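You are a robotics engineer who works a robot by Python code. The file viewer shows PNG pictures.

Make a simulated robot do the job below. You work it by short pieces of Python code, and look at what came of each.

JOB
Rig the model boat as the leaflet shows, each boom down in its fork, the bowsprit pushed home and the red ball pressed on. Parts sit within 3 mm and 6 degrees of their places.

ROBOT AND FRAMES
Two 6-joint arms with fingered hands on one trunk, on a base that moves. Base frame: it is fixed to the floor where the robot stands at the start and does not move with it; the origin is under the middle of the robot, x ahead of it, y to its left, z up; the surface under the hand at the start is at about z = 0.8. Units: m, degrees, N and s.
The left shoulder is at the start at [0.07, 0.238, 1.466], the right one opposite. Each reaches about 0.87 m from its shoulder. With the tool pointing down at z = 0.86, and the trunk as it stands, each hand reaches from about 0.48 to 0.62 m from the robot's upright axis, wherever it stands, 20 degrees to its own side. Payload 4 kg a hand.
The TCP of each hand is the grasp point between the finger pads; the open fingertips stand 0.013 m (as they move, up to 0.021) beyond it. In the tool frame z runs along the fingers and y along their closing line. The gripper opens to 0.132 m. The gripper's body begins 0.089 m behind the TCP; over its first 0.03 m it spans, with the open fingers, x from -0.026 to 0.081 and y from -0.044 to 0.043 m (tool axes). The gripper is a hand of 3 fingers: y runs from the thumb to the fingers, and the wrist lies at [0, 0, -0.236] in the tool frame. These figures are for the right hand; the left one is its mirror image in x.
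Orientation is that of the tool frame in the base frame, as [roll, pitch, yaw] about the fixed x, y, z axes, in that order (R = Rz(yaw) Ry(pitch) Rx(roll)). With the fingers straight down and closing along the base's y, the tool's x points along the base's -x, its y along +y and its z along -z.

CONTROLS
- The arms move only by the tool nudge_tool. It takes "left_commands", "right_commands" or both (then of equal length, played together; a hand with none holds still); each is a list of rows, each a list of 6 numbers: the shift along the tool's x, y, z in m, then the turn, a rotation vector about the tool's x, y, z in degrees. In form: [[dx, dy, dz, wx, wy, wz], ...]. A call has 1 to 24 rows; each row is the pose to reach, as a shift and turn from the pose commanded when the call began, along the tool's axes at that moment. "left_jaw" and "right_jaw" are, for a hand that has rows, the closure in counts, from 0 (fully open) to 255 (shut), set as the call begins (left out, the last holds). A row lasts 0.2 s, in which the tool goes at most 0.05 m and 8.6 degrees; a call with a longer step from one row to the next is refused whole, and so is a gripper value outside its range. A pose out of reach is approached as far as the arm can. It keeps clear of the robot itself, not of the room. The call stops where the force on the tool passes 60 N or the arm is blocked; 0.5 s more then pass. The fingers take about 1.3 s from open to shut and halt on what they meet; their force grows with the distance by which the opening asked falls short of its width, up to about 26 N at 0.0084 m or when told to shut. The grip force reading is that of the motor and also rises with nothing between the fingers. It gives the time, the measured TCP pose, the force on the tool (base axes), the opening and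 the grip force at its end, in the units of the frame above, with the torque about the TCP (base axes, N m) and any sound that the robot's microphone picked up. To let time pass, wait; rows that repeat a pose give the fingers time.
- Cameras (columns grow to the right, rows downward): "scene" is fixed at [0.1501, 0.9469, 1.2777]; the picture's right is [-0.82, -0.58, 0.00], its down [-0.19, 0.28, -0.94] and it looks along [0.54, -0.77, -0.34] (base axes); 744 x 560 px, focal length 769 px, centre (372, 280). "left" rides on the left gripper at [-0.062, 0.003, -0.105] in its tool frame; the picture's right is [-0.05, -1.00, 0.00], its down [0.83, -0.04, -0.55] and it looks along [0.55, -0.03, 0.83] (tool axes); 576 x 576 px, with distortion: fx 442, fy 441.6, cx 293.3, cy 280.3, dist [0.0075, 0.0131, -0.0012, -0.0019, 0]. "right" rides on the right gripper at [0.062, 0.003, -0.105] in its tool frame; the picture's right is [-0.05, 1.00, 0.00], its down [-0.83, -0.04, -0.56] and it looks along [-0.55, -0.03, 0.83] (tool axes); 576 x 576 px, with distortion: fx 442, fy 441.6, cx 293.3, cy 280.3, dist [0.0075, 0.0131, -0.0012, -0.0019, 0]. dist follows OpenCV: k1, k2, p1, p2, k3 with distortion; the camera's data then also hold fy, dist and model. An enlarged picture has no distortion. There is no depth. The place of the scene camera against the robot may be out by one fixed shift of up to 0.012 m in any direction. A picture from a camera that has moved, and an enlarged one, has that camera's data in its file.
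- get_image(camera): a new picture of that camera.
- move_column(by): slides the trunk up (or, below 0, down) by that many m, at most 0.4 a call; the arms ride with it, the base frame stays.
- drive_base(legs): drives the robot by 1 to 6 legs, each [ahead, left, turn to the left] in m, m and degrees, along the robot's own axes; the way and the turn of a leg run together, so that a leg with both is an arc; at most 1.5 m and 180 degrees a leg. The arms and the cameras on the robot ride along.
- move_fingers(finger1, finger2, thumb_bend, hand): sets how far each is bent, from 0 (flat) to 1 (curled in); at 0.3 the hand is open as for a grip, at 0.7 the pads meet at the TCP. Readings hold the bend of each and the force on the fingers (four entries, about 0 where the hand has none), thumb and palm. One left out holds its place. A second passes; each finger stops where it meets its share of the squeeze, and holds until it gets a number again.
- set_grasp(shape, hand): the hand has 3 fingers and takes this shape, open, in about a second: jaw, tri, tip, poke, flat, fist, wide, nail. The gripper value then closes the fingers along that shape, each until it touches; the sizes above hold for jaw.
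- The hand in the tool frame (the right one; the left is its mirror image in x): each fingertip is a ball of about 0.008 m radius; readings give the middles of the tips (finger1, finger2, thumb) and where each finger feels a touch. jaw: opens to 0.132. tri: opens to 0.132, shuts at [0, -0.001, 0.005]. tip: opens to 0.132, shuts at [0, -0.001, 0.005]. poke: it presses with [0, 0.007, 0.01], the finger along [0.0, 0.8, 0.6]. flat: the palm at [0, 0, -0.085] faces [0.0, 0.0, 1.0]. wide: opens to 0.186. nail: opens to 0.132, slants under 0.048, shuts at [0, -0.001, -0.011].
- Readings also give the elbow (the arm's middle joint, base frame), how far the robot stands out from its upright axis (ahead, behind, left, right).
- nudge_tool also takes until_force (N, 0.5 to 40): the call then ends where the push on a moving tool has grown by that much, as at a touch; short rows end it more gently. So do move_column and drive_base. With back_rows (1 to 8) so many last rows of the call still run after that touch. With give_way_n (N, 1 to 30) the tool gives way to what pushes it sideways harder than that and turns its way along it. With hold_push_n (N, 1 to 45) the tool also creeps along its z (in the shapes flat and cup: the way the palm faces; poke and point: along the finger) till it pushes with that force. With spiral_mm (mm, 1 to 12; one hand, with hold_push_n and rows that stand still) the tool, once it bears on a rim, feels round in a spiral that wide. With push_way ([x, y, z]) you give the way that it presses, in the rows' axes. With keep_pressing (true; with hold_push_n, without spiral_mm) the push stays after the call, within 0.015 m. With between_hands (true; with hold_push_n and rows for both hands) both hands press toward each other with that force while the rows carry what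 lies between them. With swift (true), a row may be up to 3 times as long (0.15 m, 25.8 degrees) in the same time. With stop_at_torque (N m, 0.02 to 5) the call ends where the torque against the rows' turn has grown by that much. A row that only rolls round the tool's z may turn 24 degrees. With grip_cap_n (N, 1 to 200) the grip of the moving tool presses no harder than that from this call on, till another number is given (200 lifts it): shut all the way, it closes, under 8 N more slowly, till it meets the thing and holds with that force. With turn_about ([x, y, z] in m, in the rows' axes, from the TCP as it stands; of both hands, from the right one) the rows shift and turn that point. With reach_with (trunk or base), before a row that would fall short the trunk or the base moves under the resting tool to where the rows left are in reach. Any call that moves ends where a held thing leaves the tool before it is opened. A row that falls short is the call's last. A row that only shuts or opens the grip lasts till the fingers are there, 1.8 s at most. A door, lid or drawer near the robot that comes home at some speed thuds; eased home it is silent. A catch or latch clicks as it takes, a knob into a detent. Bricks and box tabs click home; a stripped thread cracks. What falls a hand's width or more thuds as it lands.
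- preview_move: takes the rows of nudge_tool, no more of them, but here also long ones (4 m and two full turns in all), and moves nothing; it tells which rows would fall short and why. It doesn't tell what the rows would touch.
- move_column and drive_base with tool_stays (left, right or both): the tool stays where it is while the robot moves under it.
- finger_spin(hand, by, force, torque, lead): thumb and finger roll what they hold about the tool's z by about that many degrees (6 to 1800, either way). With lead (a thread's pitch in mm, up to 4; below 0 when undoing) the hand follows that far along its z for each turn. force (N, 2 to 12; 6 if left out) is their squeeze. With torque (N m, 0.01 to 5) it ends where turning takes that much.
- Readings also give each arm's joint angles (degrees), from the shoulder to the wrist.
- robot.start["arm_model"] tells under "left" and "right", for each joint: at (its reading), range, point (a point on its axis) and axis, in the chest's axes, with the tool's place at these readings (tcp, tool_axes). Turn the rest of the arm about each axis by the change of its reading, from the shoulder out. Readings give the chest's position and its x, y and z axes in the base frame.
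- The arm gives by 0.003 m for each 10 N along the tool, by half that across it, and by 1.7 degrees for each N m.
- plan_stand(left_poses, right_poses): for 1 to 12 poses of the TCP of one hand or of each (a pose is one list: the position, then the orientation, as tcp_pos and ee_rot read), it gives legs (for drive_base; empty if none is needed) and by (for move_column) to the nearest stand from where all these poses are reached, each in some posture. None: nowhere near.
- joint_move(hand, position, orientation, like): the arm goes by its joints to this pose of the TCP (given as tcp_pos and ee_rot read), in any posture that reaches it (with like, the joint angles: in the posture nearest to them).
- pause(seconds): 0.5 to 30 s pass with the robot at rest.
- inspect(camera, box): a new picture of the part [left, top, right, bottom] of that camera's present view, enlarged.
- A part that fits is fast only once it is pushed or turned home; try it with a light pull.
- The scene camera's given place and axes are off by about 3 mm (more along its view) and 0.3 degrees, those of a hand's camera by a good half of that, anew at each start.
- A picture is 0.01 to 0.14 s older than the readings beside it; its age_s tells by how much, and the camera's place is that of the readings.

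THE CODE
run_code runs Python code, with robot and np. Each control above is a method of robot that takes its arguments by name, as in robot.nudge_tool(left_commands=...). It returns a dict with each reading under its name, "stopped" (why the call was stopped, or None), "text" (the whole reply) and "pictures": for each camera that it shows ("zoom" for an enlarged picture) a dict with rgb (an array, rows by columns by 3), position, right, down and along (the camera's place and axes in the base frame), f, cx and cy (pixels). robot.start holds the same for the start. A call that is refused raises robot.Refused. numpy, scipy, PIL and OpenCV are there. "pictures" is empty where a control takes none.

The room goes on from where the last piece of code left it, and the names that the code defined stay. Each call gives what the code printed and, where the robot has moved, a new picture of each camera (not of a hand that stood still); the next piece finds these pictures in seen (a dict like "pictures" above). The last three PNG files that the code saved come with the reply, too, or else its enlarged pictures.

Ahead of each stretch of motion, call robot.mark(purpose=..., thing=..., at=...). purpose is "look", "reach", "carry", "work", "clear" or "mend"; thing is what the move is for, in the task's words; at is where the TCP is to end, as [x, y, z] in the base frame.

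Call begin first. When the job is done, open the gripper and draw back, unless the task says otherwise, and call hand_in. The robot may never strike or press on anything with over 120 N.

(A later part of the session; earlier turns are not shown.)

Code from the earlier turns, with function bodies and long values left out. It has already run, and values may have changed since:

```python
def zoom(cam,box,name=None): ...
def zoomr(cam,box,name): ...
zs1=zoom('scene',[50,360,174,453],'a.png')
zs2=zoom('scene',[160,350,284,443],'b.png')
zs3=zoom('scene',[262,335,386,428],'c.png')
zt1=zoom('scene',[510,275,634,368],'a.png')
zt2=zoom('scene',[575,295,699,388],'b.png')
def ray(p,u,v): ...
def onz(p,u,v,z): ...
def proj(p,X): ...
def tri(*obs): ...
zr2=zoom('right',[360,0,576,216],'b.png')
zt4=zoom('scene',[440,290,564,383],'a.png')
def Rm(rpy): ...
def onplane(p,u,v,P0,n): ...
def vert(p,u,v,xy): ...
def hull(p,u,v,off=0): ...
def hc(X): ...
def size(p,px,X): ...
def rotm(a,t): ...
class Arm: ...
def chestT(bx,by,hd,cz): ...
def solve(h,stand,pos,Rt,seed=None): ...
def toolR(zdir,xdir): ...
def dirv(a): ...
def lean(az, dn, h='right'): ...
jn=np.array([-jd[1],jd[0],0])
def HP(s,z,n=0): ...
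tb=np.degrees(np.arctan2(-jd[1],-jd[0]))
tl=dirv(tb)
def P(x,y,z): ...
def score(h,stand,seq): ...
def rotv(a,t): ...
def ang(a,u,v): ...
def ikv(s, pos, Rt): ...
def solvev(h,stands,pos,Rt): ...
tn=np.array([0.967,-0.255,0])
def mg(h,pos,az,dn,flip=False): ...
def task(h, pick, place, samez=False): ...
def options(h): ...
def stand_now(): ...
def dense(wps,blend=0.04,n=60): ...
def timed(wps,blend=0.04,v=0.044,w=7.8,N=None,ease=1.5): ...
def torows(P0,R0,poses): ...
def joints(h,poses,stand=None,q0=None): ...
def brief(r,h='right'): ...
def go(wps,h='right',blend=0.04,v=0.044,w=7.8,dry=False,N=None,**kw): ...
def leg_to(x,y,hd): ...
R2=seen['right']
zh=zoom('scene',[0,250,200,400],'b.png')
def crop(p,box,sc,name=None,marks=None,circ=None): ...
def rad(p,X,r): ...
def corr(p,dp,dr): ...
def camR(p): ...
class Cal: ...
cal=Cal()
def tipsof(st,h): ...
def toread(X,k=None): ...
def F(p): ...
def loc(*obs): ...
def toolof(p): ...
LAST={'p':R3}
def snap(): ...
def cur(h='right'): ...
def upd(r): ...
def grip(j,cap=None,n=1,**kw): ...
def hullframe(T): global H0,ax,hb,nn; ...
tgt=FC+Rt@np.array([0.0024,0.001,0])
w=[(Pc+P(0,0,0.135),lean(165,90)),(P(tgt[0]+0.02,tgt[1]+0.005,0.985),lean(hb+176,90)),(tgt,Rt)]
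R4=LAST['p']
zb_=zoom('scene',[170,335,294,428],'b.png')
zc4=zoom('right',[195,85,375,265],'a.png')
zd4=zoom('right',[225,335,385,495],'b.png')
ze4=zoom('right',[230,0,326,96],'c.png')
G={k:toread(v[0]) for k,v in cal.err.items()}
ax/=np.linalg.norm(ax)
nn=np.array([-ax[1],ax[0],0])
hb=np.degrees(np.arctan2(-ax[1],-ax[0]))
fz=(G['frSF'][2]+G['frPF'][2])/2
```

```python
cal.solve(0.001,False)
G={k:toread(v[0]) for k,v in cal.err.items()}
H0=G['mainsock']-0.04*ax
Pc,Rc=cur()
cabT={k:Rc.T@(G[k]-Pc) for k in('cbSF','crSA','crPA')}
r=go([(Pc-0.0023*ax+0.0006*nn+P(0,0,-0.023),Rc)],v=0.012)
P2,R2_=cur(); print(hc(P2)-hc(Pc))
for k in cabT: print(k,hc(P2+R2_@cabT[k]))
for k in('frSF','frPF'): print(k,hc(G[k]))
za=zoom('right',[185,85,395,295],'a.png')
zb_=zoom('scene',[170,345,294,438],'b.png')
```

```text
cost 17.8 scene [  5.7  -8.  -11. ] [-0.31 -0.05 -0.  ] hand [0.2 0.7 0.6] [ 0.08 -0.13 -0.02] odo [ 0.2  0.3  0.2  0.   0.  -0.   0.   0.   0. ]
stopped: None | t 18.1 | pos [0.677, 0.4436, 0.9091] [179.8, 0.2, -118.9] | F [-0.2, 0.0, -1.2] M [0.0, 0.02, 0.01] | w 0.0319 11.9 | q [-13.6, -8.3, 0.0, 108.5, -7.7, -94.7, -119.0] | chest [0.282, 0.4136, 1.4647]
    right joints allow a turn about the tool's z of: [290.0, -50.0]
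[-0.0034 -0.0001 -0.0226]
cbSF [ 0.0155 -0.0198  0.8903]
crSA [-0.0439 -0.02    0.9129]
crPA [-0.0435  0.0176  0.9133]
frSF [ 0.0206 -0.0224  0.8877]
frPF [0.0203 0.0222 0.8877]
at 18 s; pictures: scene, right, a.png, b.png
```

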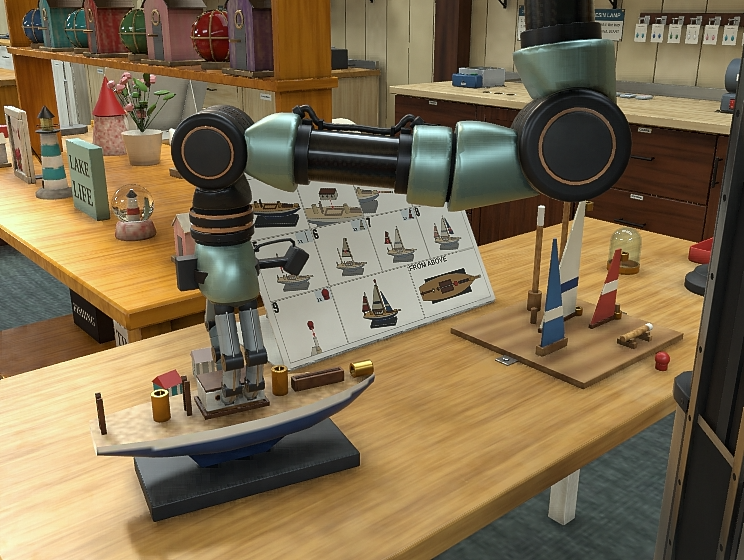

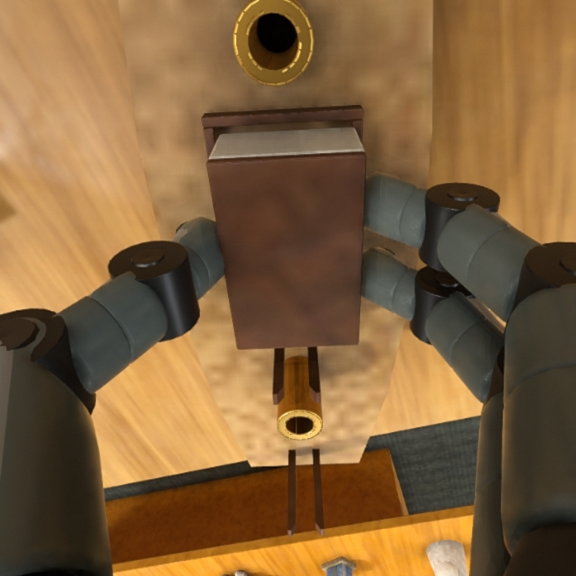

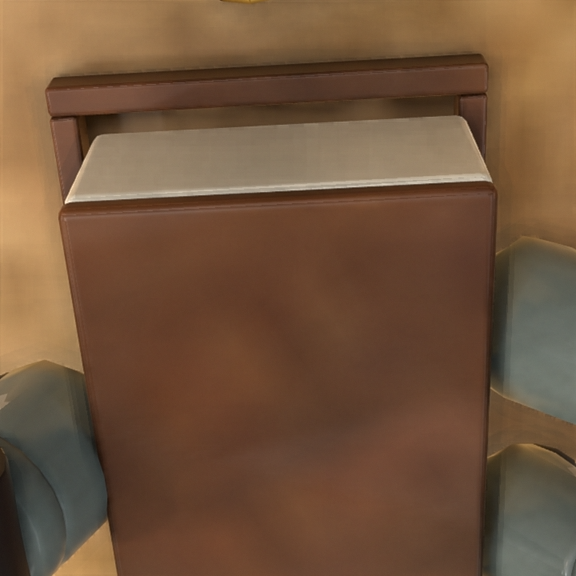

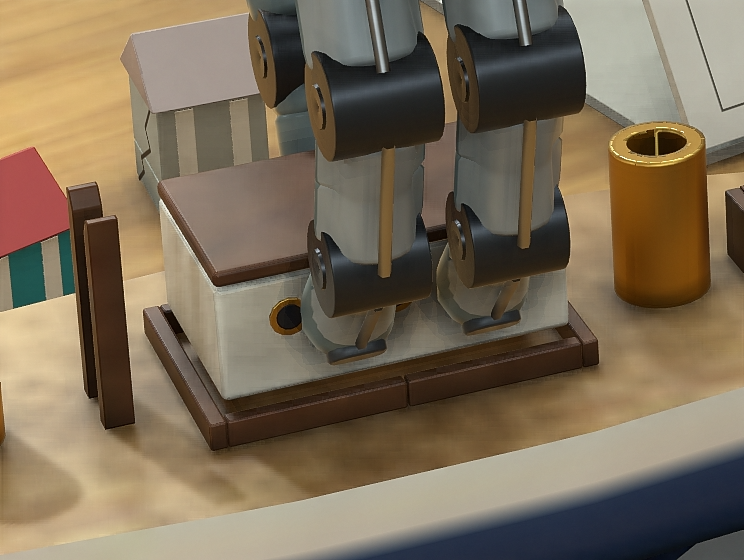

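```python
print([hc(onz(F(za),*uv,0.8877)) for uv in [(487,63),(47,87)]],[hc(onz(F(za),*uv,0.8903)) for uv in [(461,116),(96,135)]])
print([hc(onz(F(zb_),*uv,0.8903)) for uv in [(226,401),(569,324)]])
def rel(deltas,**kw):
    # rows as base-frame shifts from the present commanded pose
    Pc,Rc=cur(); rows=[[*map(float,Rc.T@np.array(d)),0,0,0] for d in deltas]
    r=upd(robot.nudge_tool(right_commands=rows,**kw)); brief(r); print('   moved (hull axes)',(hc(cur()[0])-hc(Pc))*1000); return r
c=0.001*ax+0.0006*nn
r=rel([c+P(0,0,-0.0008)]+[c+P(0,0,-z) for z in (0.002,0.004,0.006,0.0075,0.0088)],until_force=3)
za=zoom('right',[185,85,395,295],'a.png')
zb_=zoom('scene',[170,345,294,438],'b.png')
```

```text
[array([ 0.0198, -0.0222,  0.8877]), array([0.0199, 0.0222, 0.8877])] [array([ 0.0155, -0.0194,  0.8903]), array([0.0156, 0.0175, 0.8903])]
[array([-0.0429, -0.0207,  0.8903]), array([ 0.0164, -0.0199,  0.8903])]
stopped: stopped in row 6 (right hand): the force on the tool changed by as much as was asked; the commanded pose now lies on the row's line, as far along as the tool got | t 20.3 | pos [0.6778, 0.4425, 0.9031] [179.8, 0.2, -118.9] | F [-0.8, 1.0, -1.0] M [-0.03, -0.01, 0.01] | w 0.0319 12.0 | q [-13.6, -8.0, 0.0, 107.3, -7.4, -93.5, -118.7] | chest [0.2821, 0.4135, 1.4647]
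    right joints allow a turn about the tool's z of: [290.0, -50.0] / stopped in row 6 (right hand): the force on the tool changed by as much as was asked; the commanded pose now lies on the row's line, as far along as the tool got
   moved (hull axes) [ 1.3199  0.8215 -7.1014]
at 20 s; pictures: scene, right, a.png, b.png
```

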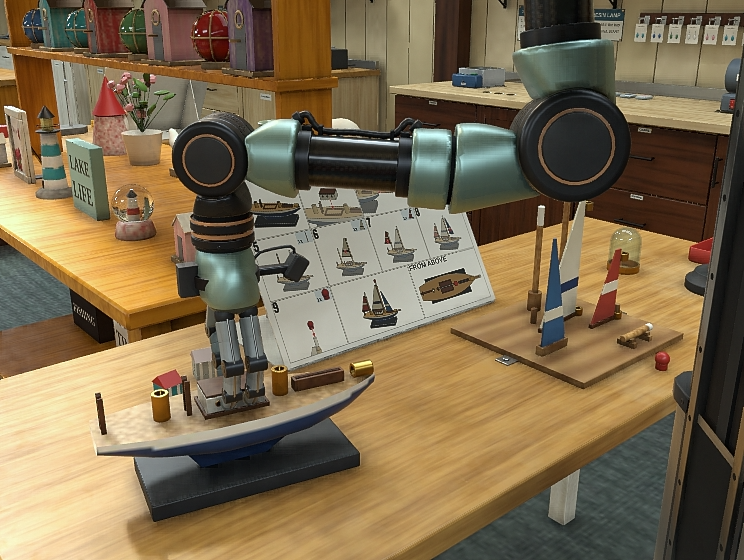

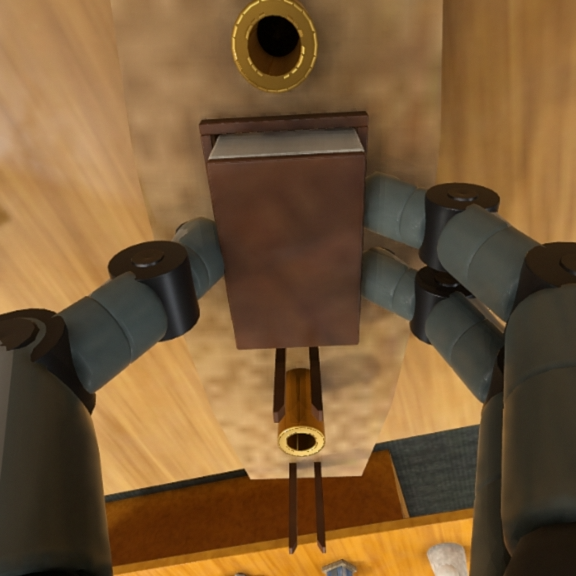

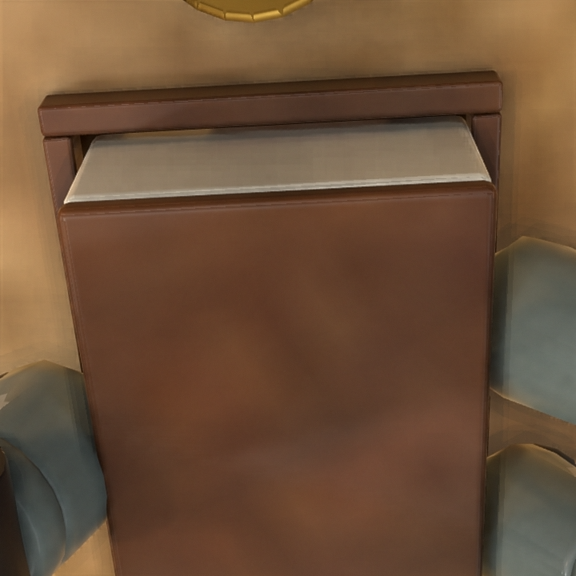

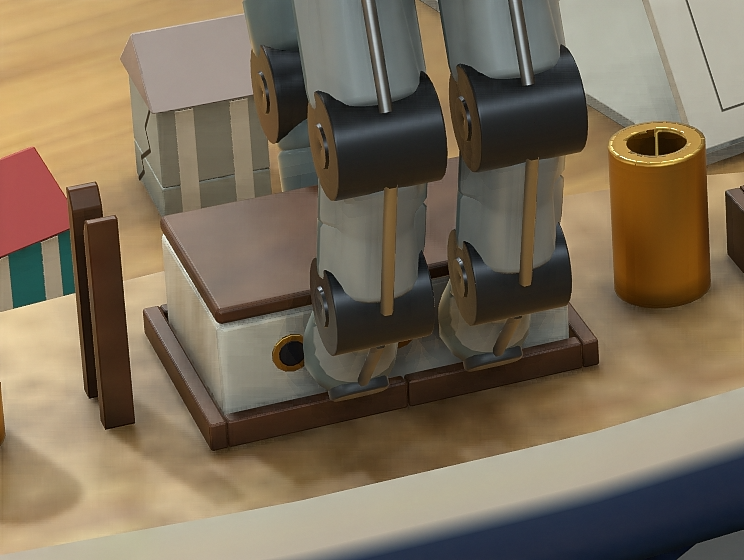

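```python
D=0.883; TT=0.8085
print('tray top',loc((zt4,65,227),(zr2,296,437)),'peg base',vert(F(zt1),141,287,G['peg']),'holder base',vert(F(zt1),144,208,G['mizhold']))
for n,p,uv,z in [('white ring',zt1,(412,238),TT),('white boom end',zt1,(185,351),TT),('red ring',zt1,(645,258),TT),('red boom end',zt1,(491,324),TT),('jib holder',zt1,(198,490),TT),('jib holder',zt1,(343,428),TT),('ball',zt2,(517,443),TT-0.008)]:
    print(n,onz(F(p),*uv,z))
c1=(onz(F(zt2),250,291,TT)+onz(F(zt2),371,320,TT))/2; print('cradle',c1)
for uv in [(289,265),(452,190)]: print('bowsprit end',onplane(F(zt2),*uv,c1,jn))
for n,a in [('tube aft',(zs3,541,213)),('tube fore',(zs3,653,191)),('slot aft',(zs3,190,258)),('slot fore',(zs3,478,202))]: print(n,hull(F(a[0]),*a[1:]))
bases=np.array([(bx,by,hd) for bx in np.arange(-0.04,0.13,0.02) for by in np.arange(0.08,0.31,0.02) for hd in range(25,51,5)])
czs=np.array([1.2,1.25,1.3,1.35,1.4,1.43,1.466,1.49])
stands=np.array([(*b,c) for b in bases for c in czs]); cache={}
def mg2(seq): return np.min([mg('right',*p) for p in seq],0)[1]   # present wrist branch only
K={}
K['bowpick']=[[(P(0.424,-0.135,0.83),tb+180,90),(P(0.424,-0.135,0.9),tb+180,90)]]
K['bowplace']=[[(HP(0.21,0.9),hb+180,90),(HP(0.168,0.897),hb+180,90)]]
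K['mainpick']=[[(P(0.586,-0.212,0.94),a,0),(P(0.586,-0.212,0.99),a,0)] for a in (35,45,60)]
K['mainplace']=[[(HP(0.04,1.06),a,0),(HP(0.04,1.015),a,0)] for a in (30,45,60)]
K['mizpick']=[[(P(0.6035,-0.15,0.95),a,0),(P(0.6035,-0.15,1.0),a,0)] for a in (75,80,90)]
K['mizplace']=[[(HP(-0.0843,1.07),a,0),(HP(-0.0843,1.025),a,0)] for a in (15,25)]
K['whitepick']=[[(P(0.537,-0.177,0.935)+tl*0.028,tb,20)]]
K['whiteplace']=[[(HP(0.012,1.275),hb,20),(HP(0.012,1.04),hb,20)]]
K['redpick']=[[(P(0.481,-0.198,0.87)+tl*0.026,tb,67),(P(0.481,-0.198,0.92)+tl*0.026,tb,67)]]
K['redplace']=[[(HP(-0.11,1.13),hb,67),(HP(-0.11,0.975),hb,67)]]
K['jib']=[[(P(0.517,-0.018,0.89),tb,25),(HP(0.075,1.0),hb,25),(HP(0.075,0.965),hb,25)]]
K['ballpick']=[[(P(0.376,-0.07,0.822),a,50)] for a in (60,90)]
K['ballplace']=[[(HP(0.04,1.17),a,50),(HP(0.04,1.145),a,50)] for a in (45,60)]
M={k:np.max([mg2(s) for s in v],0) for k,v in K.items()}
for title,ks in (('all',list(M)),('no bowpick',[k for k in M if k!='bowpick'])):
    sc=np.min([M[k].max(1) for k in ks],0); print(title)
    for i in np.argsort(-sc)[:4]:
        print(bases[i],round(sc[i],1))
    i=np.argmax(sc)
    for k in M: print('   ',k.ljust(11),M[k][i].round(0))
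```

```text
tray top [ 0.6755 -0.0099  0.8107] peg base [ 0.5803 -0.0986  0.8117] holder base [ 0.6024 -0.1504  0.8116]
white ring [ 0.5386 -0.179   0.8085]
white boom end [ 0.5572 -0.0737  0.8085]
red ring [ 0.4837 -0.201   0.8085]
red boom end [ 0.501  -0.1347  0.8085]
jib holder [0.5217 0.0008 0.8085]
jib holder [ 0.5074 -0.0522  0.8085]
ball [ 0.3797 -0.073   0.8005]
cradle [ 0.4379 -0.1034  0.8085]
bowsprit end [ 0.441  -0.0924  0.8223]
bowsprit end [ 0.4224 -0.1595  0.8231]
tube aft (array([0.6129, 0.3247, 0.8909]), np.float64(0.1236))
tube fore (array([0.6018, 0.3047, 0.8905]), np.float64(0.1464))
slot aft (array([0.6458, 0.3844, 0.8966]), np.float64(0.0554))
slot fore (array([0.6189, 0.3357, 0.8958]), np.float64(0.111))
all
[ 0.06  0.22 25.  ] -0.9
[ 0.02  0.24 30.  ] -1.0
[ 0.04  0.26 25.  ] -1.7
[ 0.08  0.28 25.  ] -3.3
    bowpick     [-99. -99. -99. -99. -99. -99.   6.  15.]
    bowplace    [-21. -13.  -5.   4.  12.  13.  14.  14.]
    mainpick    [-99. -99. -16.   1.  -4. -99. -99. -99.]
    mainplace   [19. 19. 20. 20. 21. 21. 21. 21.]
    mizpick     [ -1.  -6. -13. -99. -99. -99. -99. -99.]
    mizplace    [-19. -16. -12.  -8.  -5.  -3.  -1. -99.]
    whitepick   [-99. -99. -99. -12.   9.  14. -99. -99.]
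    whiteplace  [14. 14. 14. 13. 13. 14. 14. 14.]
    redpick     [-99. -99. -99. -99. -99. -99. -99.  11.]
    redplace    [  4.   5.   5.   4. -99. -99. -99. -99.]
    jib         [-99. -99. -99.  -8.  14.  22.  23.  23.]
    ballpick    [-99. -99. -99. -13.  10.  17.  26.  31.]
    ballplace   [-8. -3. -0.  6.  9.  9. 10. 10.]
no bowpick
[ 0.06  0.22 25.  ] -0.9
[ 0.02  0.24 30.  ] -1.0
[ 0.04  0.26 25.  ] -1.7
[ 0.08  0.28 25.  ] -3.3
    bowpick     [-99. -99. -99. -99. -99. -99.   6.  15.]
    bowplace    [-21. -13.  -5.   4.  12.  13.  14.  14.]
    mainpick    [-99. -99. -16.   1.  -4. -99. -99. -99.]
    mainplace   [19. 19. 20. 20. 21. 21. 21. 21.]
    mizpick     [ -1.  -6. -13. -99. -99. -99. -99. -99.]
    mizplace    [-19. -16. -12.  -8.  -5.  -3.  -1. -99.]
    whitepick   [-99. -99. -99. -12.   9.  14. -99. -99.]
    whiteplace  [14. 14. 14. 13. 13. 14. 14. 14.]
    redpick     [-99. -99. -99. -99. -99. -99. -99.  11.]
    redplace    [  4.   5.   5.   4. -99. -99. -99. -99.]
    jib         [-99. -99. -99.  -8.  14.  22.  23.  23.]
    ballpick    [-99. -99. -99. -13.  10.  17.  26.  31.]
    ballplace   [-8. -3. -0.  6.  9.  9. 10. 10.]
at 20 s; pictures: none, as the robot has not moved
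```

```python
bases=np.array([(bx,by,hd) for bx in np.arange(-0.06,0.33,0.03) for by in np.arange(-0.24,0.46,0.04) for hd in range(-10,66,5) if bx*tn[0]+by*tn[1]<0.2])
czs=np.array([1.28,1.34,1.40,1.466])
stands=np.array([(*b,c) for b in bases for c in czs]); print(len(stands)); cache={}
def mg3(pos,az,dn):
    key=(tuple(np.round(pos,3)),round(az),dn)
    if key not in cache:
        q,m=solvev('right',stands,pos,lean(az,dn)); q=q[1]; m=m[1]
        cache[key]=np.where(m==-99,-99,np.minimum.reduce([m,70-q[:,1],q[:,2]-20,-q[:,4]-12]))
    return cache[key]
def seqm(seq): return np.min([mg3(*p) for p in seq],0)
K={}
K['bowpick']=[[(P(0.426,-0.143,0.828),tb+180,90),(P(0.426,-0.143,0.9),tb+180,90)]]
K['bowplace']=[[(HP(0.21,0.92),hb+180,90),(HP(0.168,0.895),hb+180,90)]]
K['mainpick']=[[(P(0.586,-0.212,0.94),a,0),(P(0.586,-0.212,0.99),a,0),(P(0.586,-0.212,0.96)-0.05*dirv(a),a,0)] for a in (50,60,75)]
K['mainplace']=[[(HP(0.04,1.06),a,0),(HP(0.04,1.015),a,0),(HP(0.04,1.015)-0.05*dirv(a),a,0)] for a in (0,15,30,45,60)]
K['mizpick']=[[(P(0.6035,-0.15,0.94),a,0),(P(0.6035,-0.15,1.0),a,0),(P(0.6035,-0.15,0.95)-0.05*dirv(a),a,0)] for a in (90,100)]
K['mizplace']=[[(HP(-0.0843,1.07),a,0),(HP(-0.0843,1.015),a,0),(HP(-0.0843,1.015)-0.05*dirv(a),a,0)] for a in (-10,5,20)]
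K['whitepick']=[[(P(0.537,-0.177,0.935)+tl*0.028,tb,20),(P(0.537,-0.177,0.96)-tl*0.04,tb,20),(P(0.537,-0.177,1.1)+tl*0.028,tb,20)]]
K['whiteplace']=[[(HP(0.012,1.275),hb,20),(HP(0.012,1.04),hb,20),(HP(0.08,1.06),hb,20)]]
K['redpick']=[[(P(0.481,-0.198,0.87)+tl*0.026,tb,70),(P(0.481,-0.198,0.96)+tl*0.0,tb,70)]]
K['redplace']=[[(HP(-0.11,1.14),hb,70),(HP(-0.11,0.975),hb,70)]]
K['jibpick']=[[(P(0.517,-0.018,0.89),tb,25),(P(0.517,-0.018,0.96),tb,25),(P(0.517,-0.018,0.92)-0.06*tl,tb,25)]]
K['jibplace']=[[(HP(0.075,1.0),hb,25),(HP(0.075,0.965),hb,25),(HP(0.13,1.0),hb,25)]]
K['ballpick']=[[(P(0.378,-0.071,0.822),a,50),(P(0.378,-0.071,0.88),a,50)] for a in (30,60,90)]
K['ballplace']=[[(HP(0.04,1.18),a,50),(HP(0.04,1.145),a,50)] for a in (15,30,45,60)]
MM={k:np.array([seqm(s) for s in v]) for k,v in K.items()}; M={k:v.max(0) for k,v in MM.items()}
def plan(thr,start=(0.285,0.415,35,1.466),names=None):
    names=names or list(K); prev=np.array([start]); cost=np.zeros(1); back=[]; sets=[]
    for k in names:
        ids=np.where(M[k]>=thr)[0]
        if len(ids)==0: print('none',k,M[k].max()); return
        s=stands[ids]; d=np.hypot(s[:,None,0]-prev[None,:,0],s[:,None,1]-prev[None,:,1]); a=np.abs(s[:,None,2]-prev[None,:,2]); z=np.abs(s[:,None,3]-prev[None,:,3])
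        c=((d+a)>1e-6)*1.5+d*5+a*0.03+(z>1e-6)*1.0+z*5+cost[None]
        b=c.argmin(1); cost=c.min(1)-0.01*np.minimum(M[k][ids],25); back.append(b); sets.append(ids); prev=s
    i=cost.argmin(); print('thr',thr,'cost',cost[i].round(1)); out=[]
    for k,b,ids in zip(names[::-1],back[::-1],sets[::-1]): out.append((k,ids[i])); i=b[i]
    for k,j in out[::-1]: print('  ',k.ljust(11),stands[j].round(2),MM[k][:,j].round(0))
plan(6); plan(10)
```

```text
11840
thr 6 cost 17.0
   bowpick     [ 0.12 -0.08 55.    1.47] [11.]
   bowplace    [ 0.12 -0.08 55.    1.47] [16.]
   mainpick    [ 0.12 -0.08 55.    1.47] [  6.  -2. -15.]
   mainplace   [ 0.12 -0.08 55.    1.47] [-99. -99.   3.   9.  -7.]
   mizpick     [ 0.12 -0.08 40.    1.47] [  8. -99.]
   mizplace    [ 0.06  0.16 45.    1.47] [-99. -99.   8.]
   whitepick   [ 0.06  0.12 10.    1.47] [10.]
   whiteplace  [ 0.03  0.32 10.    1.47] [12.]
   redpick     [ 0.03  0.32 10.    1.47] [7.]
   redplace    [ 0.06  0.32 25.    1.47] [11.]
   jibpick     [ 0.06  0.28 25.    1.47] [10.]
   jibplace    [ 0.06  0.28 25.    1.47] [26.]
   ballpick    [ 0.06  0.28 25.    1.47] [-14.  -3.  12.]
   ballplace   [ 0.06  0.28 25.    1.47] [-10.   0.  11.  18.]
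thr 10 cost 19.5
   bowpick     [ 0.03 -0.04 35.    1.47] [28.]
   bowplace    [ 0.03 -0.04 60.    1.47] [24.]
   mainpick    [ 0.03 -0.04 60.    1.47] [ 10. -99. -99.]
   mainplace   [ 0.03 -0.04 60.    1.47] [-99. -99.  16.   7. -14.]
   mizpick     [ 0.09 -0.12 40.    1.47] [ 14. -99.]
   mizplace    [ 0.03  0.16 50.    1.47] [-99. -99.  14.]
   whitepick   [ 0.03  0.12 10.    1.47] [13.]
   whiteplace  [ 0.    0.32 10.    1.47] [14.]
   redpick     [ 0.    0.32 10.    1.47] [13.]
   redplace    [ 0.06  0.32 25.    1.47] [11.]
   jibpick     [ 0.06  0.28 20.    1.47] [18.]
   jibplace    [ 0.06  0.28 20.    1.47] [26.]
   ballpick    [ 0.06  0.28 20.    1.47] [-3.  7. 15.]
   ballplace   [ 0.06  0.28 20.    1.47] [-17.  -8.   3.  12.]
at 20 s; pictures: none, as the robot has not moved
```

```python
P2c,R2c=toolof(R2)
for n,uv,x in [('th base',(318,140),0),('th k1',(428,247),0.012),('th k2',(405,352),0.011),('f base',(90,172),0.012),('f k1',(8,327),0.023),('f k2',(35,432),0.022)]:
    X=onplane(F(zh),*uv,P2c+R2c[:,0]*x,R2c[:,0]); print(n,R2c.T@(X-P2c))
P4c,R4c=toolof(R4)
for n,uv,x in [('th k2',(147,261),0.011),('th k1',(15,335),0.012),('f k2',(463,193),0.022),('f k1',(578,262),0.023)]:
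    X=onplane(F(R4),*uv,P4c+R4c[:,0]*x,R4c[:,0]); print(n,R4c.T@(X-P4c))
def top(ks,n=4):
    sc=np.min([M[k] for k in ks],0); print(ks)
    for j in np.argsort(-sc)[:n]: print('   ',stands[j].round(2),[MM[k][:,j].round(0).tolist() for k in ks])
nm=list(K)
top(nm[0:2]); top(nm[0:3]); top(nm[0:4]); top(nm[1:4]); top(nm[2:4]); top(nm[2:5]); top(nm[3:5]); top(nm[4:6]); top(nm[5:7]); top(nm[6:8]); top(nm[6:9])
```

```text
th base [ 0.     -0.0321 -0.0858]
th k1 [ 0.012  -0.0589 -0.0513]
th k2 [ 0.011  -0.0487 -0.0177]
f base [ 0.012   0.0306 -0.0891]
f k1 [ 0.023   0.0577 -0.0496]
f k2 [ 0.022   0.0554 -0.0156]
th k2 [ 0.011  -0.0326 -0.0187]
th k1 [ 0.012  -0.0487 -0.0444]
f k2 [ 0.022   0.0381 -0.0145]
f k1 [ 0.023   0.0458 -0.0457]
['bowpick', 'bowplace']
    [ 0.03  0.04 40.    1.47] [[16.0], [17.0]]
    [ 0.03  0.08 35.    1.47] [[17.0], [14.0]]
    [ 0.03  0.   45.    1.47] [[16.0], [14.0]]
    [ 0.06 -0.04 50.    1.47] [[14.0], [19.0]]
['bowpick', 'bowplace', 'mainpick']
    [ 0.03 -0.08 60.    1.47] [[9.0], [14.0], [11.0, 1.0, -99.0]]
    [ 0.06 -0.08 60.    1.47] [[8.0], [24.0], [9.0, 2.0, -99.0]]
    [ 0.06 -0.08 55.    1.47] [[15.0], [11.0], [8.0, -2.0, -99.0]]
    [ 0.09 -0.12 60.    1.47] [[15.0], [13.0], [8.0, 3.0, -12.0]]
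['bowpick', 'bowplace', 'mainpick', 'mainplace']
    [ 0.03 -0.08 60.    1.47] [[9.0], [14.0], [11.0, 1.0, -99.0], [-99.0, -99.0, -6.0, 9.0, -13.0]]
    [ 0.06 -0.08 60.    1.47] [[8.0], [24.0], [9.0, 2.0, -99.0], [-99.0, -99.0, 9.0, 9.0, -15.0]]
    [ 0.06 -0.08 55.    1.47] [[15.0], [11.0], [8.0, -2.0, -99.0], [-99.0, -99.0, -99.0, 8.0, -6.0]]
    [ 0.09 -0.12 60.    1.47] [[15.0], [13.0], [8.0, 3.0, -12.0], [-99.0, -99.0, -99.0, 13.0, -15.0]]
['bowplace', 'mainpick', 'mainplace']
    [ 0.03 -0.04 60.    1.47] [[24.0], [10.0, -99.0, -99.0], [-99.0, -99.0, 16.0, 7.0, -14.0]]
    [ 0.   -0.08 65.    1.47] [[14.0], [12.0, -99.0, -99.0], [-99.0, -99.0, 7.0, 10.0, -16.0]]
    [ 0.03 -0.08 60.    1.47] [[14.0], [11.0, 1.0, -99.0], [-99.0, -99.0, -6.0, 9.0, -13.0]]
    [ 0.06 -0.04 60.    1.47] [[22.0], [9.0, -99.0, -99.0], [-99.0, -2.0, 13.0, 7.0, -16.0]]
['mainpick', 'mainplace']
    [ 0.03 -0.04 60.    1.47] [[10.0, -99.0, -99.0], [-99.0, -99.0, 16.0, 7.0, -14.0]]
    [ 0.   -0.08 65.    1.47] [[12.0, -99.0, -99.0], [-99.0, -99.0, 7.0, 10.0, -16.0]]
    [ 0.03 -0.12 65.    1.47] [[9.0, 7.0, -99.0], [-99.0, -99.0, -99.0, 10.0, -13.0]]
    [ 0.03 -0.08 60.    1.47] [[11.0, 1.0, -99.0], [-99.0, -99.0, -6.0, 9.0, -13.0]]
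['mainpick', 'mainplace', 'mizpick']
    [ 0.09 -0.04 40.    1.4 ] [[4.0, -3.0, -13.0], [-99.0, -99.0, -7.0, -11.0, 3.0], [-9.0, 4.0]]
    [ 0.   -0.08 35.    1.34] [[4.0, -3.0, -13.0], [-99.0, -99.0, -99.0, -13.0, 3.0], [8.0, 6.0]]
    [ 0.03 -0.08 40.    1.4 ] [[4.0, -7.0, -14.0], [-99.0, -99.0, -99.0, -99.0, 3.0], [3.0, -99.0]]
    [ 0.03 -0.08 35.    1.34] [[3.0, 0.0, -12.0], [-99.0, -99.0, -99.0, -15.0, 2.0], [2.0, 15.0]]
['mainplace', 'mizpick']
    [-0.03  0.   30.    1.28] [[-99.0, -12.0, -8.0, -8.0, 8.0], [11.0, -99.0]]
    [-0.06 -0.04 35.    1.28] [[-99.0, -99.0, -8.0, -15.0, 7.0], [7.0, -99.0]]
    [ 0.    0.   30.    1.34] [[-99.0, -99.0, -8.0, -8.0, 7.0], [6.0, -99.0]]
    [-0.03 -0.04 30.    1.28] [[-99.0, -99.0, -9.0, -11.0, 6.0], [14.0, -99.0]]
['mizpick', 'mizplace']
    [ 0.09  0.04 45.    1.34] [[-15.0, -4.0], [-99.0, -99.0, -4.0]]
    [ 0.12  0.04 45.    1.34] [[-17.0, -9.0], [-99.0, -99.0, -8.0]]
    [ 0.09  0.08 40.    1.34] [[-9.0, -99.0], [-99.0, -99.0, -8.0]]
    [ 0.18  0.   60.    1.4 ] [[-15.0, -9.0], [-99.0, -99.0, 0.0]]
['mizplace', 'whitepick']
    [-0.03  0.24 10.    1.28] [[-99.0, -99.0, -14.0], [-1.0]]
    [0.   0.24 5.   1.28] [[-99.0, -99.0, -21.0], [5.0]]
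    [0.06 0.24 5.   1.34] [[-99.0, -99.0, -22.0], [-15.0]]
    [0.03 0.28 5.   1.28] [[-99.0, -27.0, -25.0], [-4.0]]
['whitepick', 'whiteplace']
    [-0.06  0.2  10.    1.28] [[8.0], [4.0]]
    [-0.06  0.16 10.    1.28] [[8.0], [1.0]]
    [-0.06  0.12 15.    1.34] [[1.0], [2.0]]
    [-0.03  0.2  10.    1.34] [[3.0], [0.0]]
['whitepick', 'whiteplace', 'redpick']
    [-0.06  0.2  10.    1.28] [[8.0], [4.0], [2.0]]
    [-0.06  0.16 10.    1.28] [[8.0], [1.0], [7.0]]
    [-0.06  0.12 15.    1.34] [[1.0], [2.0], [1.0]]
    [-0.06  0.16 10.    1.34] [[10.0], [0.0], [14.0]]
at 20 s; pictures: none, as the robot has not moved
```

```python
def plan(thr,start=(0.285,0.415,35,1.466),names=None,zc=1.0):
    names=names or list(K); prev=np.array([start]); cost=np.zeros(1); back=[]; sets=[]
    for k in names:
        ids=np.where(M[k]>=min(thr,M[k].max()-3))[0]
        s=stands[ids]; d=np.hypot(s[:,None,0]-prev[None,:,0],s[:,None,1]-prev[None,:,1]); a=np.abs(s[:,None,2]-prev[None,:,2]); z=np.abs(s[:,None,3]-prev[None,:,3])
        c=((d+a)>1e-6)*1.5+d*5+a*0.03+(z>1e-6)*zc+z*5+cost[None]
        b=c.argmin(1); cost=c.min(1)-0.02*np.minimum(M[k][ids],25); back.append(b); sets.append(ids); prev=s
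    i=cost.argmin(); print('thr',thr,'cost',cost[i].round(1)); out=[]
    for k,b,ids in zip(names[::-1],back[::-1],sets[::-1]): out.append((k,ids[i])); i=b[i]
    for k,j in out[::-1]:
        o=MM[k][:,j].argmax(); p=K[k][o][0]
        print('  ',k.ljust(11),stands[j].round(2),round(M[k][j]),'az',round(p[1]),solvev('right',stands[j],p[0],lean(*p[1:]))[0][1,0].round(0))
plan(8); plan(13); plan(18)
```

```text
thr 8 cost 15.7
   bowpick     [ 0.06 -0.08 55.    1.47] 15 az 255 [ -44.   23.  108.   18.  -63. -102.]
   bowplace    [ 0.06 -0.08 55.    1.47] 11 az 241 [ 28.  -1.  60.  -1. -88. -96.]
   mainpick    [ 0.06 -0.08 55.    1.47] 8 az 50 [ -42.   28.   54. -156.  -74.  -75.]
   mainplace   [ 0.06 -0.08 55.    1.47] 8 az 45 [  19.   -7.   54. -144.  -22. -131.]
   mizpick     [ 0.12 -0.08 40.    1.47] 8 az 90 [-13.  32.  40. 145. -90. -50.]
   mizplace    [ 0.06  0.16 45.    1.47] 8 az 20 [  18.  -13.   56. -125.  -36. -154.]
   whitepick   [ 0.03  0.12 10.    1.47] 13 az 75 [ 12.  32.  36. 109. -84. -33.]
   whiteplace  [ 0.    0.28 10.    1.47] 8 az 61 [ 31. -15.  90.  36. -71.  45.]
   redpick     [ 0.    0.28 10.    1.47] 13 az 75 [  6.  42.  51.  68. -69. -10.]
   redplace    [ 0.06  0.28 30.    1.47] 14 az 61 [ 48.  -9.  63.   2. -93.  65.]
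   jibpick     [ 0.06  0.28 25.    1.47] 10 az 75 [-16.  42.  39. 136. -77. -46.]
   jibplace    [ 0.06  0.28 25.    1.47] 26 az 61 [ -5.   9.  92.  63. -41.  26.]
   ballpick    [ 0.06  0.28 25.    1.47] 12 az 90 [-38.  44.  60. 120. -57. -48.]
   ballplace   [ 0.06  0.28 25.    1.47] 18 az 60 [ 19.  -2. 112.  20. -97.  64.]
thr 13 cost 21.2
   bowpick     [ 0.03  0.08 35.    1.47] 17 az 255 [ -38.   36.  100.   32.  -60. -123.]
   bowplace    [ 0.03  0.08 35.    1.47] 14 az 241 [  23.   -8.   66.   -7.  -90. -113.]
   mainpick    [ 0.06  0.04 10.    1.47] 15 az 50 [  3.  25.  35. 142. -75. -47.]
   mainplace   [ 0.03  0.08 30.    1.47] 14 az 60 [ 18.  -9.  55. 112. -29. -35.]
   mizpick     [ 0.15 -0.04 30.    1.47] 14 az 90 [ -7.  30.  40. 134. -93. -48.]
   mizplace    [ 0.03  0.16 50.    1.47] 14 az 20 [  18.   -6.   58. -116.  -36. -156.]
   whitepick   [ 0.    0.08 15.    1.47] 14 az 75 [  8.  33.  40. 113. -79. -31.]
   whiteplace  [-0.03  0.28 15.    1.47] 17 az 61 [ 33.  -6.  89.  41. -68.  49.]
   redpick     [-0.03  0.28 10.    1.47] 18 az 75 [ 16.  40.  40.  63. -71. -14.]
   redplace    [ 0.06  0.28 30.    1.47] 14 az 61 [ 48.  -9.  63.   2. -93.  65.]
   jibpick     [ 0.03  0.24 25.    1.47] 17 az 75 [-14.  40.  44. 132. -72. -41.]
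   jibplace    [ 0.03  0.24 25.    1.47] 26 az 61 [  2.   4.  84.  59. -41.  26.]
   ballpick    [ 0.03  0.24 25.    1.47] 15 az 90 [-35.  43.  65. 113. -55. -39.]
   ballplace   [ 0.03  0.24 25.    1.47] 17 az 60 [ 26.  -6. 102.  15. -93.  62.]
thr 18 cost 26.8
   bowpick     [ 0.06  0.04 35.    1.47] 21 az 255 [ -38.   27.  104.   23.  -65. -123.]
   bowplace    [ 0.06  0.04 45.    1.47] 19 az 241 [  16.   -3.   77.   -3.  -93. -105.]
   mainpick    [ 0.12 -0.04 20.    1.47] 20 az 75 [ -4.  28.  40. 135. -88. -46.]
   mainplace   [ 0.06  0.16 30.    1.47] 19 az 60 [  4.  -4.  75. 105. -31. -22.]
   mizpick     [ 0.18 -0.04 30.    1.47] 19 az 90 [-14.  30.  48. 136. -90. -48.]
   mizplace    [-0.03  0.4  50.    1.47] 19 az 20 [  -9.   23.   86.  -90.  -31. -153.]
   whitepick   [ 0.03  0.08 10.    1.47] 19 az 75 [  7.  30.  47. 108. -78. -28.]
   whiteplace  [-0.03  0.24 20.    1.47] 19 az 61 [ 32.  -4.  90.  39. -66.  52.]
   redpick     [-0.03  0.24 10.    1.47] 19 az 75 [ 10.  38.  51.  61. -71.  -6.]
   redplace    [ 0.06  0.28 35.    1.47] 19 az 61 [ 44.  -3.  71.   6. -96.  67.]
   jibpick     [-0.03  0.16 30.    1.47] 21 az 75 [-10.  38.  47. 131. -65. -36.]
   jibplace    [-0.03  0.16 30.    1.47] 21 az 61 [ 15.   3.  68.  59. -36.  25.]
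   ballpick    [-0.03  0.16 30.    1.47] 18 az 90 [-31.  40.  69. 107. -51. -27.]
   ballplace   [-0.03  0.16 30.    1.47] 19 az 60 [ 37.  -4.  82.  15. -84.  65.]
at 20 s; pictures: none, as the robot has not moved
```

```python
bases=np.array([(bx,by,hd) for bx in np.arange(-0.09,0.25,0.03) for by in np.arange(-0.16,0.42,0.04) for hd in range(-10,61,5) if bx*tn[0]+by*tn[1]<0.2])
czs=np.array([1.22,1.28,1.34,1.40,1.466])
stands=np.array([(*b,c) for b in bases for c in czs]); print(len(stands)); cache={}
def mg3(pos,az,dn):
    key=(tuple(np.round(pos,3)),round(az),dn)
    if key not in cache:
        q,m=solvev('right',stands,pos,lean(az,dn)); q=q[:2]; m=m[:2]
        cache[key]=np.where((m==-99)|(q[...,3]<-40),-99,np.minimum.reduce([m,70-q[...,1],q[...,2]-15,np.abs(q[...,4])-10]))
    return cache[key]
def seqm(seq): return np.min([mg3(*p) for p in seq],0).max(0)
K['mizplace']=[[(HP(-0.0843,1.07),a,0),(HP(-0.0843,1.015),a,0),(HP(-0.0843,1.015)-0.05*dirv(a),a,0)] for a in (-10,5,20,102)]
K['mainplace']=[[(HP(0.04,1.06),a,0),(HP(0.04,1.015),a,0),(HP(0.04,1.015)-0.05*dirv(a),a,0)] for a in (45,60,75,90)]
MM={k:np.array([seqm(s) for s in v]) for k,v in K.items()}; M={k:v.max(0) for k,v in MM.items()}
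def plan(thr,start=(0.285,0.415,35,1.466),names=None,zc=1.0):
    names=names or list(K); prev=np.array([start]); cost=np.zeros(1); back=[]; sets=[]
    for k in names:
        ids=np.where(M[k]>=min(thr,M[k].max()-3))[0]
        s=stands[ids]; d=np.hypot(s[:,None,0]-prev[None,:,0],s[:,None,1]-prev[None,:,1]); a=np.abs(s[:,None,2]-prev[None,:,2]); z=np.abs(s[:,None,3]-prev[None,:,3])
        c=((d+a)>1e-6)*1.5+d*5+a*0.03+(z>1e-6)*zc+z*5+cost[None]
        b=c.argmin(1); cost=c.min(1)-0.02*np.minimum(M[k][ids],25); back.append(b); sets.append(ids); prev=s
    i=cost.argmin(); print('thr',thr,'cost',cost[i].round(1)); out=[]
    for k,b,ids in zip(names[::-1],back[::-1],sets[::-1]): out.append((k,ids[i])); i=b[i]
    for k,j in out[::-1]:
        o=MM[k][:,j].argmax(); p=K[k][o][0]; b=np.min([mg3(*x) for x in K[k][o]],0)[:,j].argmax()
        print('  ',k.ljust(11),stands[j].round(2),round(M[k][j]),'az',round(p[1]),solvev('right',stands[j],p[0],lean(*p[1:]))[0][b,0].round(0))
plan(7); plan(10); plan(14)
```

```text
12375
thr 7 cost 12.1
   bowpick     [ 0.09  0.   40.    1.47] 17 az 255 [ -42.   20.  108.   16.  -65. -118.]
   bowplace    [ 0.09  0.   40.    1.47] 8 az 241 [  22.  -15.   67.  -14.  -89. -105.]
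   mainpick    [ 0.09  0.   40.    1.47] 22 az 60 [-28.  34.  39.  -2.  85. 119.]
   mainplace   [ 0.09  0.   40.    1.4 ] 23 az 90 [ 22.  -0.  63.  94. -50.  -6.]
   mizpick     [ 0.09  0.   40.    1.4 ] 14 az 90 [-23.  44.  48. -22.  92. 133.]
   mizplace    [ 0.    0.16 40.    1.4 ] 7 az 20 [ 27. -14.  55.  65.  29.  15.]
   whitepick   [ 0.    0.16 10.    1.4 ] 7 az 75 [ 13.  39.  43. 112. -86. -24.]
   whiteplace  [-0.06  0.24 10.    1.4 ] 8 az 61 [ 48. -15.  72.  35. -67.  48.]
   redpick     [-0.06  0.24 10.    1.4 ] 15 az 75 [ 12.  42.  60.  62. -78.   1.]
   redplace    [ 0.06  0.28 25.    1.4 ] 8 az 61 [ 57. -15.  57.   0. -97.  65.]
   jibpick     [ 0.06  0.28 25.    1.47] 10 az 75 [-16.  42.  39. 136. -77. -46.]
   jibplace    [ 0.06  0.28 25.    1.47] 28 az 61 [ -5.   9.  92.  63. -41.  26.]
   ballpick    [ 0.06  0.28 25.    1.47] 12 az 90 [-38.  44.  60. 120. -57. -48.]
   ballplace   [ 0.06  0.28 25.    1.47] 18 az 60 [ 19.  -2. 112.  20. -97.  64.]
thr 10 cost 12.5
   bowpick     [ 0.12 -0.08 50.    1.47] 16 az 255 [ -45.    9.  111.    7.  -66. -111.]
   bowplace    [ 0.12 -0.08 50.    1.47] 11 az 241 [ 24. -12.  64. -11. -89. -96.]
   mainpick    [ 0.12 -0.08 50.    1.47] 17 az 75 [-34.  32.  43.  -5.  88. 116.]
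   mainplace   [ 0.12 -0.08 50.    1.47] 17 az 75 [ 17.  -4.  57. 118. -27. -35.]
   mizpick     [ 0.12 -0.08 50.    1.47] 14 az 90 [-22.  34.  38. -22.  92. 123.]
   mizplace    [ 0.03  0.12 55.    1.47] 11 az 20 [21. -4. 53. 68. 40. 24.]
   whitepick   [ 0.03  0.12 10.    1.47] 16 az 75 [ 12.  32.  36. 109. -84. -33.]
   whiteplace  [-0.03  0.28 10.    1.47] 11 az 61 [ 36. -12.  82.  39. -68.  44.]
   redpick     [-0.03  0.28 10.    1.47] 18 az 75 [ 16.  40.  40.  63. -71. -14.]
   redplace    [ 0.06  0.28 30.    1.47] 14 az 61 [ 48.  -9.  63.   2. -93.  65.]
   jibpick     [ 0.06  0.28 30.    1.47] 14 az 75 [-22.  43.  38. -36.  78. 130.]
   jibplace    [ 0.06  0.28 25.    1.47] 28 az 61 [ -5.   9.  92.  63. -41.  26.]
   ballpick    [ 0.06  0.28 25.    1.47] 12 az 90 [-38.  44.  60. 120. -57. -48.]
   ballplace   [ 0.06  0.28 25.    1.47] 18 az 60 [ 19.  -2. 112.  20. -97.  64.]
thr 14 cost 14.2
   bowpick     [ 0.03  0.   45.    1.47] 16 az 255 [ -41.   31.  104.   27.  -61. -111.]
   bowplace    [ 0.03  0.   45.    1.47] 19 az 241 [  27.   -4.   61.   -3.  -88. -104.]
   mainpick    [ 0.03  0.   45.    1.47] 21 az 50 [-29.  33.  37.  11.  80. 118.]
   mainplace   [ 0.18 -0.04 45.    1.47] 18 az 90 [ 14.  -5.  62.  99. -44. -20.]
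   mizpick     [ 0.18 -0.04 45.    1.47] 16 az 90 [-29.  33.  46. -24.  91. 121.]
   mizplace    [ 0.21  0.12 45.    1.47] 21 az 102 [ 18.   5.  58. 102. -60. -16.]
   whitepick   [ 0.03  0.12 10.    1.47] 16 az 75 [ 12.  32.  36. 109. -84. -33.]
   whiteplace  [-0.06  0.28 15.    1.47] 19 az 61 [ 38.  -4.  80.  44. -65.  46.]
   redpick     [-0.06  0.28 15.    1.47] 14 az 75 [ 19.  42.  29.  66. -69. -19.]
   redplace    [ 0.03  0.32 30.    1.47] 18 az 61 [ 49.  -3.  62.   7. -93.  63.]
   jibpick     [ 0.    0.24 25.    1.47] 19 az 75 [ -5.  39.  34. 127. -77. -41.]
   jibplace    [ 0.    0.24 25.    1.47] 28 az 61 [  8.   6.  78.  62. -41.  24.]
   ballpick    [ 0.    0.24 25.    1.47] 16 az 90 [-29.  43.  60. 111. -58. -38.]
   ballplace   [ 0.    0.24 25.    1.47] 20 az 60 [ 30.  -3.  95.  18. -91.  62.]
at 20 s; pictures: none, as the robot has not moved
```

```python
def seqm(seq): return np.min([mg3(*p) for p in seq],0)[1]
K['mizplace']=[[(HP(-0.0843,1.07),a,0),(HP(-0.0843,1.015),a,0),(HP(-0.0843,1.015)-0.05*dirv(a),a,0)] for a in (102,110)]
K['mizpick']=[[(P(0.6035,-0.15,0.94),a,0),(P(0.6035,-0.15,1.0),a,0),(P(0.6035,-0.15,0.95)-0.05*dirv(a),a,0)] for a in (88,95,102)]
MM={k:np.array([seqm(s) for s in v]) for k,v in K.items()}; M={k:v.max(0) for k,v in MM.items()}
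def plan(thr,start=(0.285,0.415,35,1.466),names=None,zc=1.0):
    names=names or list(K); prev=np.array([start]); cost=np.zeros(1); back=[]; sets=[]
    for k in names:
        ids=np.where(M[k]>=min(thr,M[k].max()-3))[0]
        s=stands[ids]; d=np.hypot(s[:,None,0]-prev[None,:,0],s[:,None,1]-prev[None,:,1]); a=np.abs(s[:,None,2]-prev[None,:,2]); z=np.abs(s[:,None,3]-prev[None,:,3])
        c=((d+a)>1e-6)*1.5+d*5+a*0.03+(z>1e-6)*zc+z*5+cost[None]
        b=c.argmin(1); cost=c.min(1)-0.02*np.minimum(M[k][ids],25); back.append(b); sets.append(ids); prev=s
    i=cost.argmin(); print('thr',thr,'cost',cost[i].round(1)); out=[]
    for k,b,ids in zip(names[::-1],back[::-1],sets[::-1]): out.append((k,ids[i])); i=b[i]
    for k,j in out[::-1]:
        o=MM[k][:,j].argmax(); p=K[k][o][0]
        print('  ',k.ljust(11),stands[j].round(2),round(M[k][j]),'az',round(p[1]),solvev('right',stands[j],p[0],lean(*p[1:]))[0][1,0].round(0))
plan(7); plan(10); plan(13)
```

```text
thr 7 cost 15.4
   bowpick     [ 0.03  0.08 30.    1.47] 26 az 255 [ -32.   31.   99.   28.  -66. -130.]
   bowplace    [ 0.03  0.08 30.    1.47] 10 az 241 [  27.  -13.   59.  -12.  -87. -114.]
   mainpick    [ 0.03  0.08 15.    1.28] 7 az 75 [ -2.  50.  58. 147. -86. -22.]
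   mainplace   [ 0.03  0.08 15.    1.28] 7 az 90 [ 46. -16.  43.  79. -64.   0.]
   mizpick     [ 0.03  0.08 15.    1.28] 7 az 88 [  17.   40.   47.  127. -100.  -17.]
   mizplace    [ 0.12  0.24 15.    1.28] 12 az 102 [ 45. -11.  48.  81. -80.   4.]
   whitepick   [-0.06  0.2  10.    1.28] 8 az 75 [ 23.  47.  45. 112. -92. -11.]
   whiteplace  [-0.09  0.24 10.    1.28] 10 az 61 [ 67. -13.  60.  37. -70.  55.]
   redpick     [-0.09  0.24 10.    1.28] 10 az 75 [ 17.  49.  71.  66. -90.  12.]
   redplace    [ 0.03  0.28 25.    1.28] 11 az 61 [  77.  -12.   42.    5. -100.   67.]
   jibpick     [ 0.03  0.28 25.    1.47] 9 az 75 [ -7.  41.  29. 130. -82. -47.]
   jibplace    [ 0.03  0.28 25.    1.47] 29 az 61 [ -1.  10.  86.  66. -41.  25.]
   ballpick    [ 0.03  0.28 25.    1.47] 14 az 90 [-33.  44.  56. 117. -60. -46.]
   ballplace   [ 0.03  0.28 25.    1.47] 21 az 60 [ 23.   1. 106.  23. -94.  64.]
thr 10 cost 17.1
   bowpick     [ 0.03  0.08 30.    1.47] 26 az 255 [ -32.   31.   99.   28.  -66. -130.]
   bowplace    [ 0.03  0.08 30.    1.47] 10 az 241 [  27.  -13.   59.  -12.  -87. -114.]
   mainpick    [ 0.12  0.   25.    1.47] 11 az 75 [ -5.  33.  28. 142. -96. -52.]
   mainplace   [ 0.12  0.   30.    1.4 ] 11 az 90 [ 26. -12.  55.  85. -53. -10.]
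   mizpick     [ 0.12  0.   30.    1.4 ] 12 az 95 [-11.  40.  50. 139. -95. -39.]
   mizplace    [ 0.15  0.2  30.    1.4 ] 17 az 102 [ 30.   0.  53.  92. -72.  -7.]
   whitepick   [0.06 0.2  0.   1.4 ] 15 az 75 [ 17.  35.  42. 103. -93. -25.]
   whiteplace  [0.   0.36 5.   1.4 ] 13 az 61 [ 38. -10.  94.  42. -81.  50.]
   redpick     [0.   0.36 5.   1.4 ] 13 az 75 [ 19.  46.  42.  64. -80. -17.]
   redplace    [ 0.    0.36 25.    1.4 ] 18 az 61 [ 59.  -4.  54.   9. -97.  59.]
   jibpick     [-0.09  0.24 20.    1.4 ] 13 az 75 [ 17.  39.  28. 111. -81. -30.]
   jibplace    [-0.09  0.24 20.    1.4 ] 26 az 61 [ 28.   4.  61.  59. -48.  24.]
   ballpick    [-0.09  0.24 20.    1.4 ] 12 az 90 [-14.  47.  63.  99. -68. -23.]
   ballplace   [-0.09  0.24 20.    1.4 ] 19 az 60 [ 53.  -4.  66.  20. -86.  57.]
thr 13 cost 18.1
   bowpick     [ 0.03  0.08 35.    1.47] 17 az 255 [ -38.   36.  100.   32.  -60. -123.]
   bowplace    [ 0.03  0.08 35.    1.47] 14 az 241 [  23.   -8.   66.   -7.  -90. -113.]
   mainpick    [ 0.09 -0.04 25.    1.47] 15 az 75 [ -2.  31.  31. 139. -91. -49.]
   mainplace   [ 0.15  0.04 30.    1.47] 13 az 90 [ 19. -10.  54.  92. -56. -20.]
   mizpick     [ 0.18  0.   30.    1.47] 13 az 88 [-14.  32.  42. 139. -94. -51.]
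   mizplace    [ 0.24  0.2  30.    1.47] 18 az 102 [ 16.  -5.  61.  90. -70. -13.]
   whitepick   [ 0.03  0.12 10.    1.47] 16 az 75 [ 12.  32.  36. 109. -84. -33.]
   whiteplace  [-0.06  0.28 15.    1.47] 19 az 61 [ 38.  -4.  80.  44. -65.  46.]
   redpick     [-0.06  0.28 15.    1.47] 14 az 75 [ 19.  42.  29.  66. -69. -19.]
   redplace    [ 0.03  0.32 30.    1.47] 18 az 61 [ 49.  -3.  62.   7. -93.  63.]
   jibpick     [ 0.    0.24 25.    1.47] 19 az 75 [ -5.  39.  34. 127. -77. -41.]
   jibplace    [ 0.    0.24 25.    1.47] 28 az 61 [  8.   6.  78.  62. -41.  24.]
   ballpick    [ 0.    0.24 25.    1.47] 16 az 90 [-29.  43.  60. 111. -58. -38.]
   ballplace   [ 0.    0.24 25.    1.47] 20 az 60 [ 30.  -3.  95.  18. -91.  62.]
at 20 s; pictures: none, as the robot has not moved
```

```python
Pc,Rc=cur()
robot.mark(purpose='clear',thing='cabin',at=(Pc+P(0,0,0.065)).tolist())
rows=[[0,0,0,0,0,0],[0,0,0,0,0,0],[0,0,-0.003,0,0,0],[0,0,-0.015,0,0,0],[0,0,-0.035,0,0,0],[0,0,-0.055,0,0,0],[0,0,-0.065,0,0,0]]
r=upd(robot.nudge_tool(right_commands=rows,right_jaw=160)); brief(r)
R5=LAST['p']
za=zoom('right',[180,0,400,220],'a.png')
zb_=zoom('scene',[170,345,294,438],'b.png')
print(leg_to(0.03,0.06,37))
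```

```text
stopped: None | t 23.6 | pos [0.6781, 0.4413, 0.9616] [179.8, 0.2, -118.9] | F [-0.1, 0.1, -0.1] M [0.02, -0.01, 0.0] | w 0.048 0.1 | q [-13.1, -9.8, 0.0, 117.4, -9.4, -103.9, -120.9] | chest [0.282, 0.4136, 1.4647]
    right hand out of reach, approached as far as the arm can: row 7 (row 7: the arm would meet the robot's body; short by 0.005 m and 0.0 degrees) / right joints allow a turn about the tool's z of: [290.0, -50.0]
[-0.4145282820579712, -0.1375601214567439, 2.1000000000000014]
at 24 s; pictures: scene, right, a.png, b.png
```

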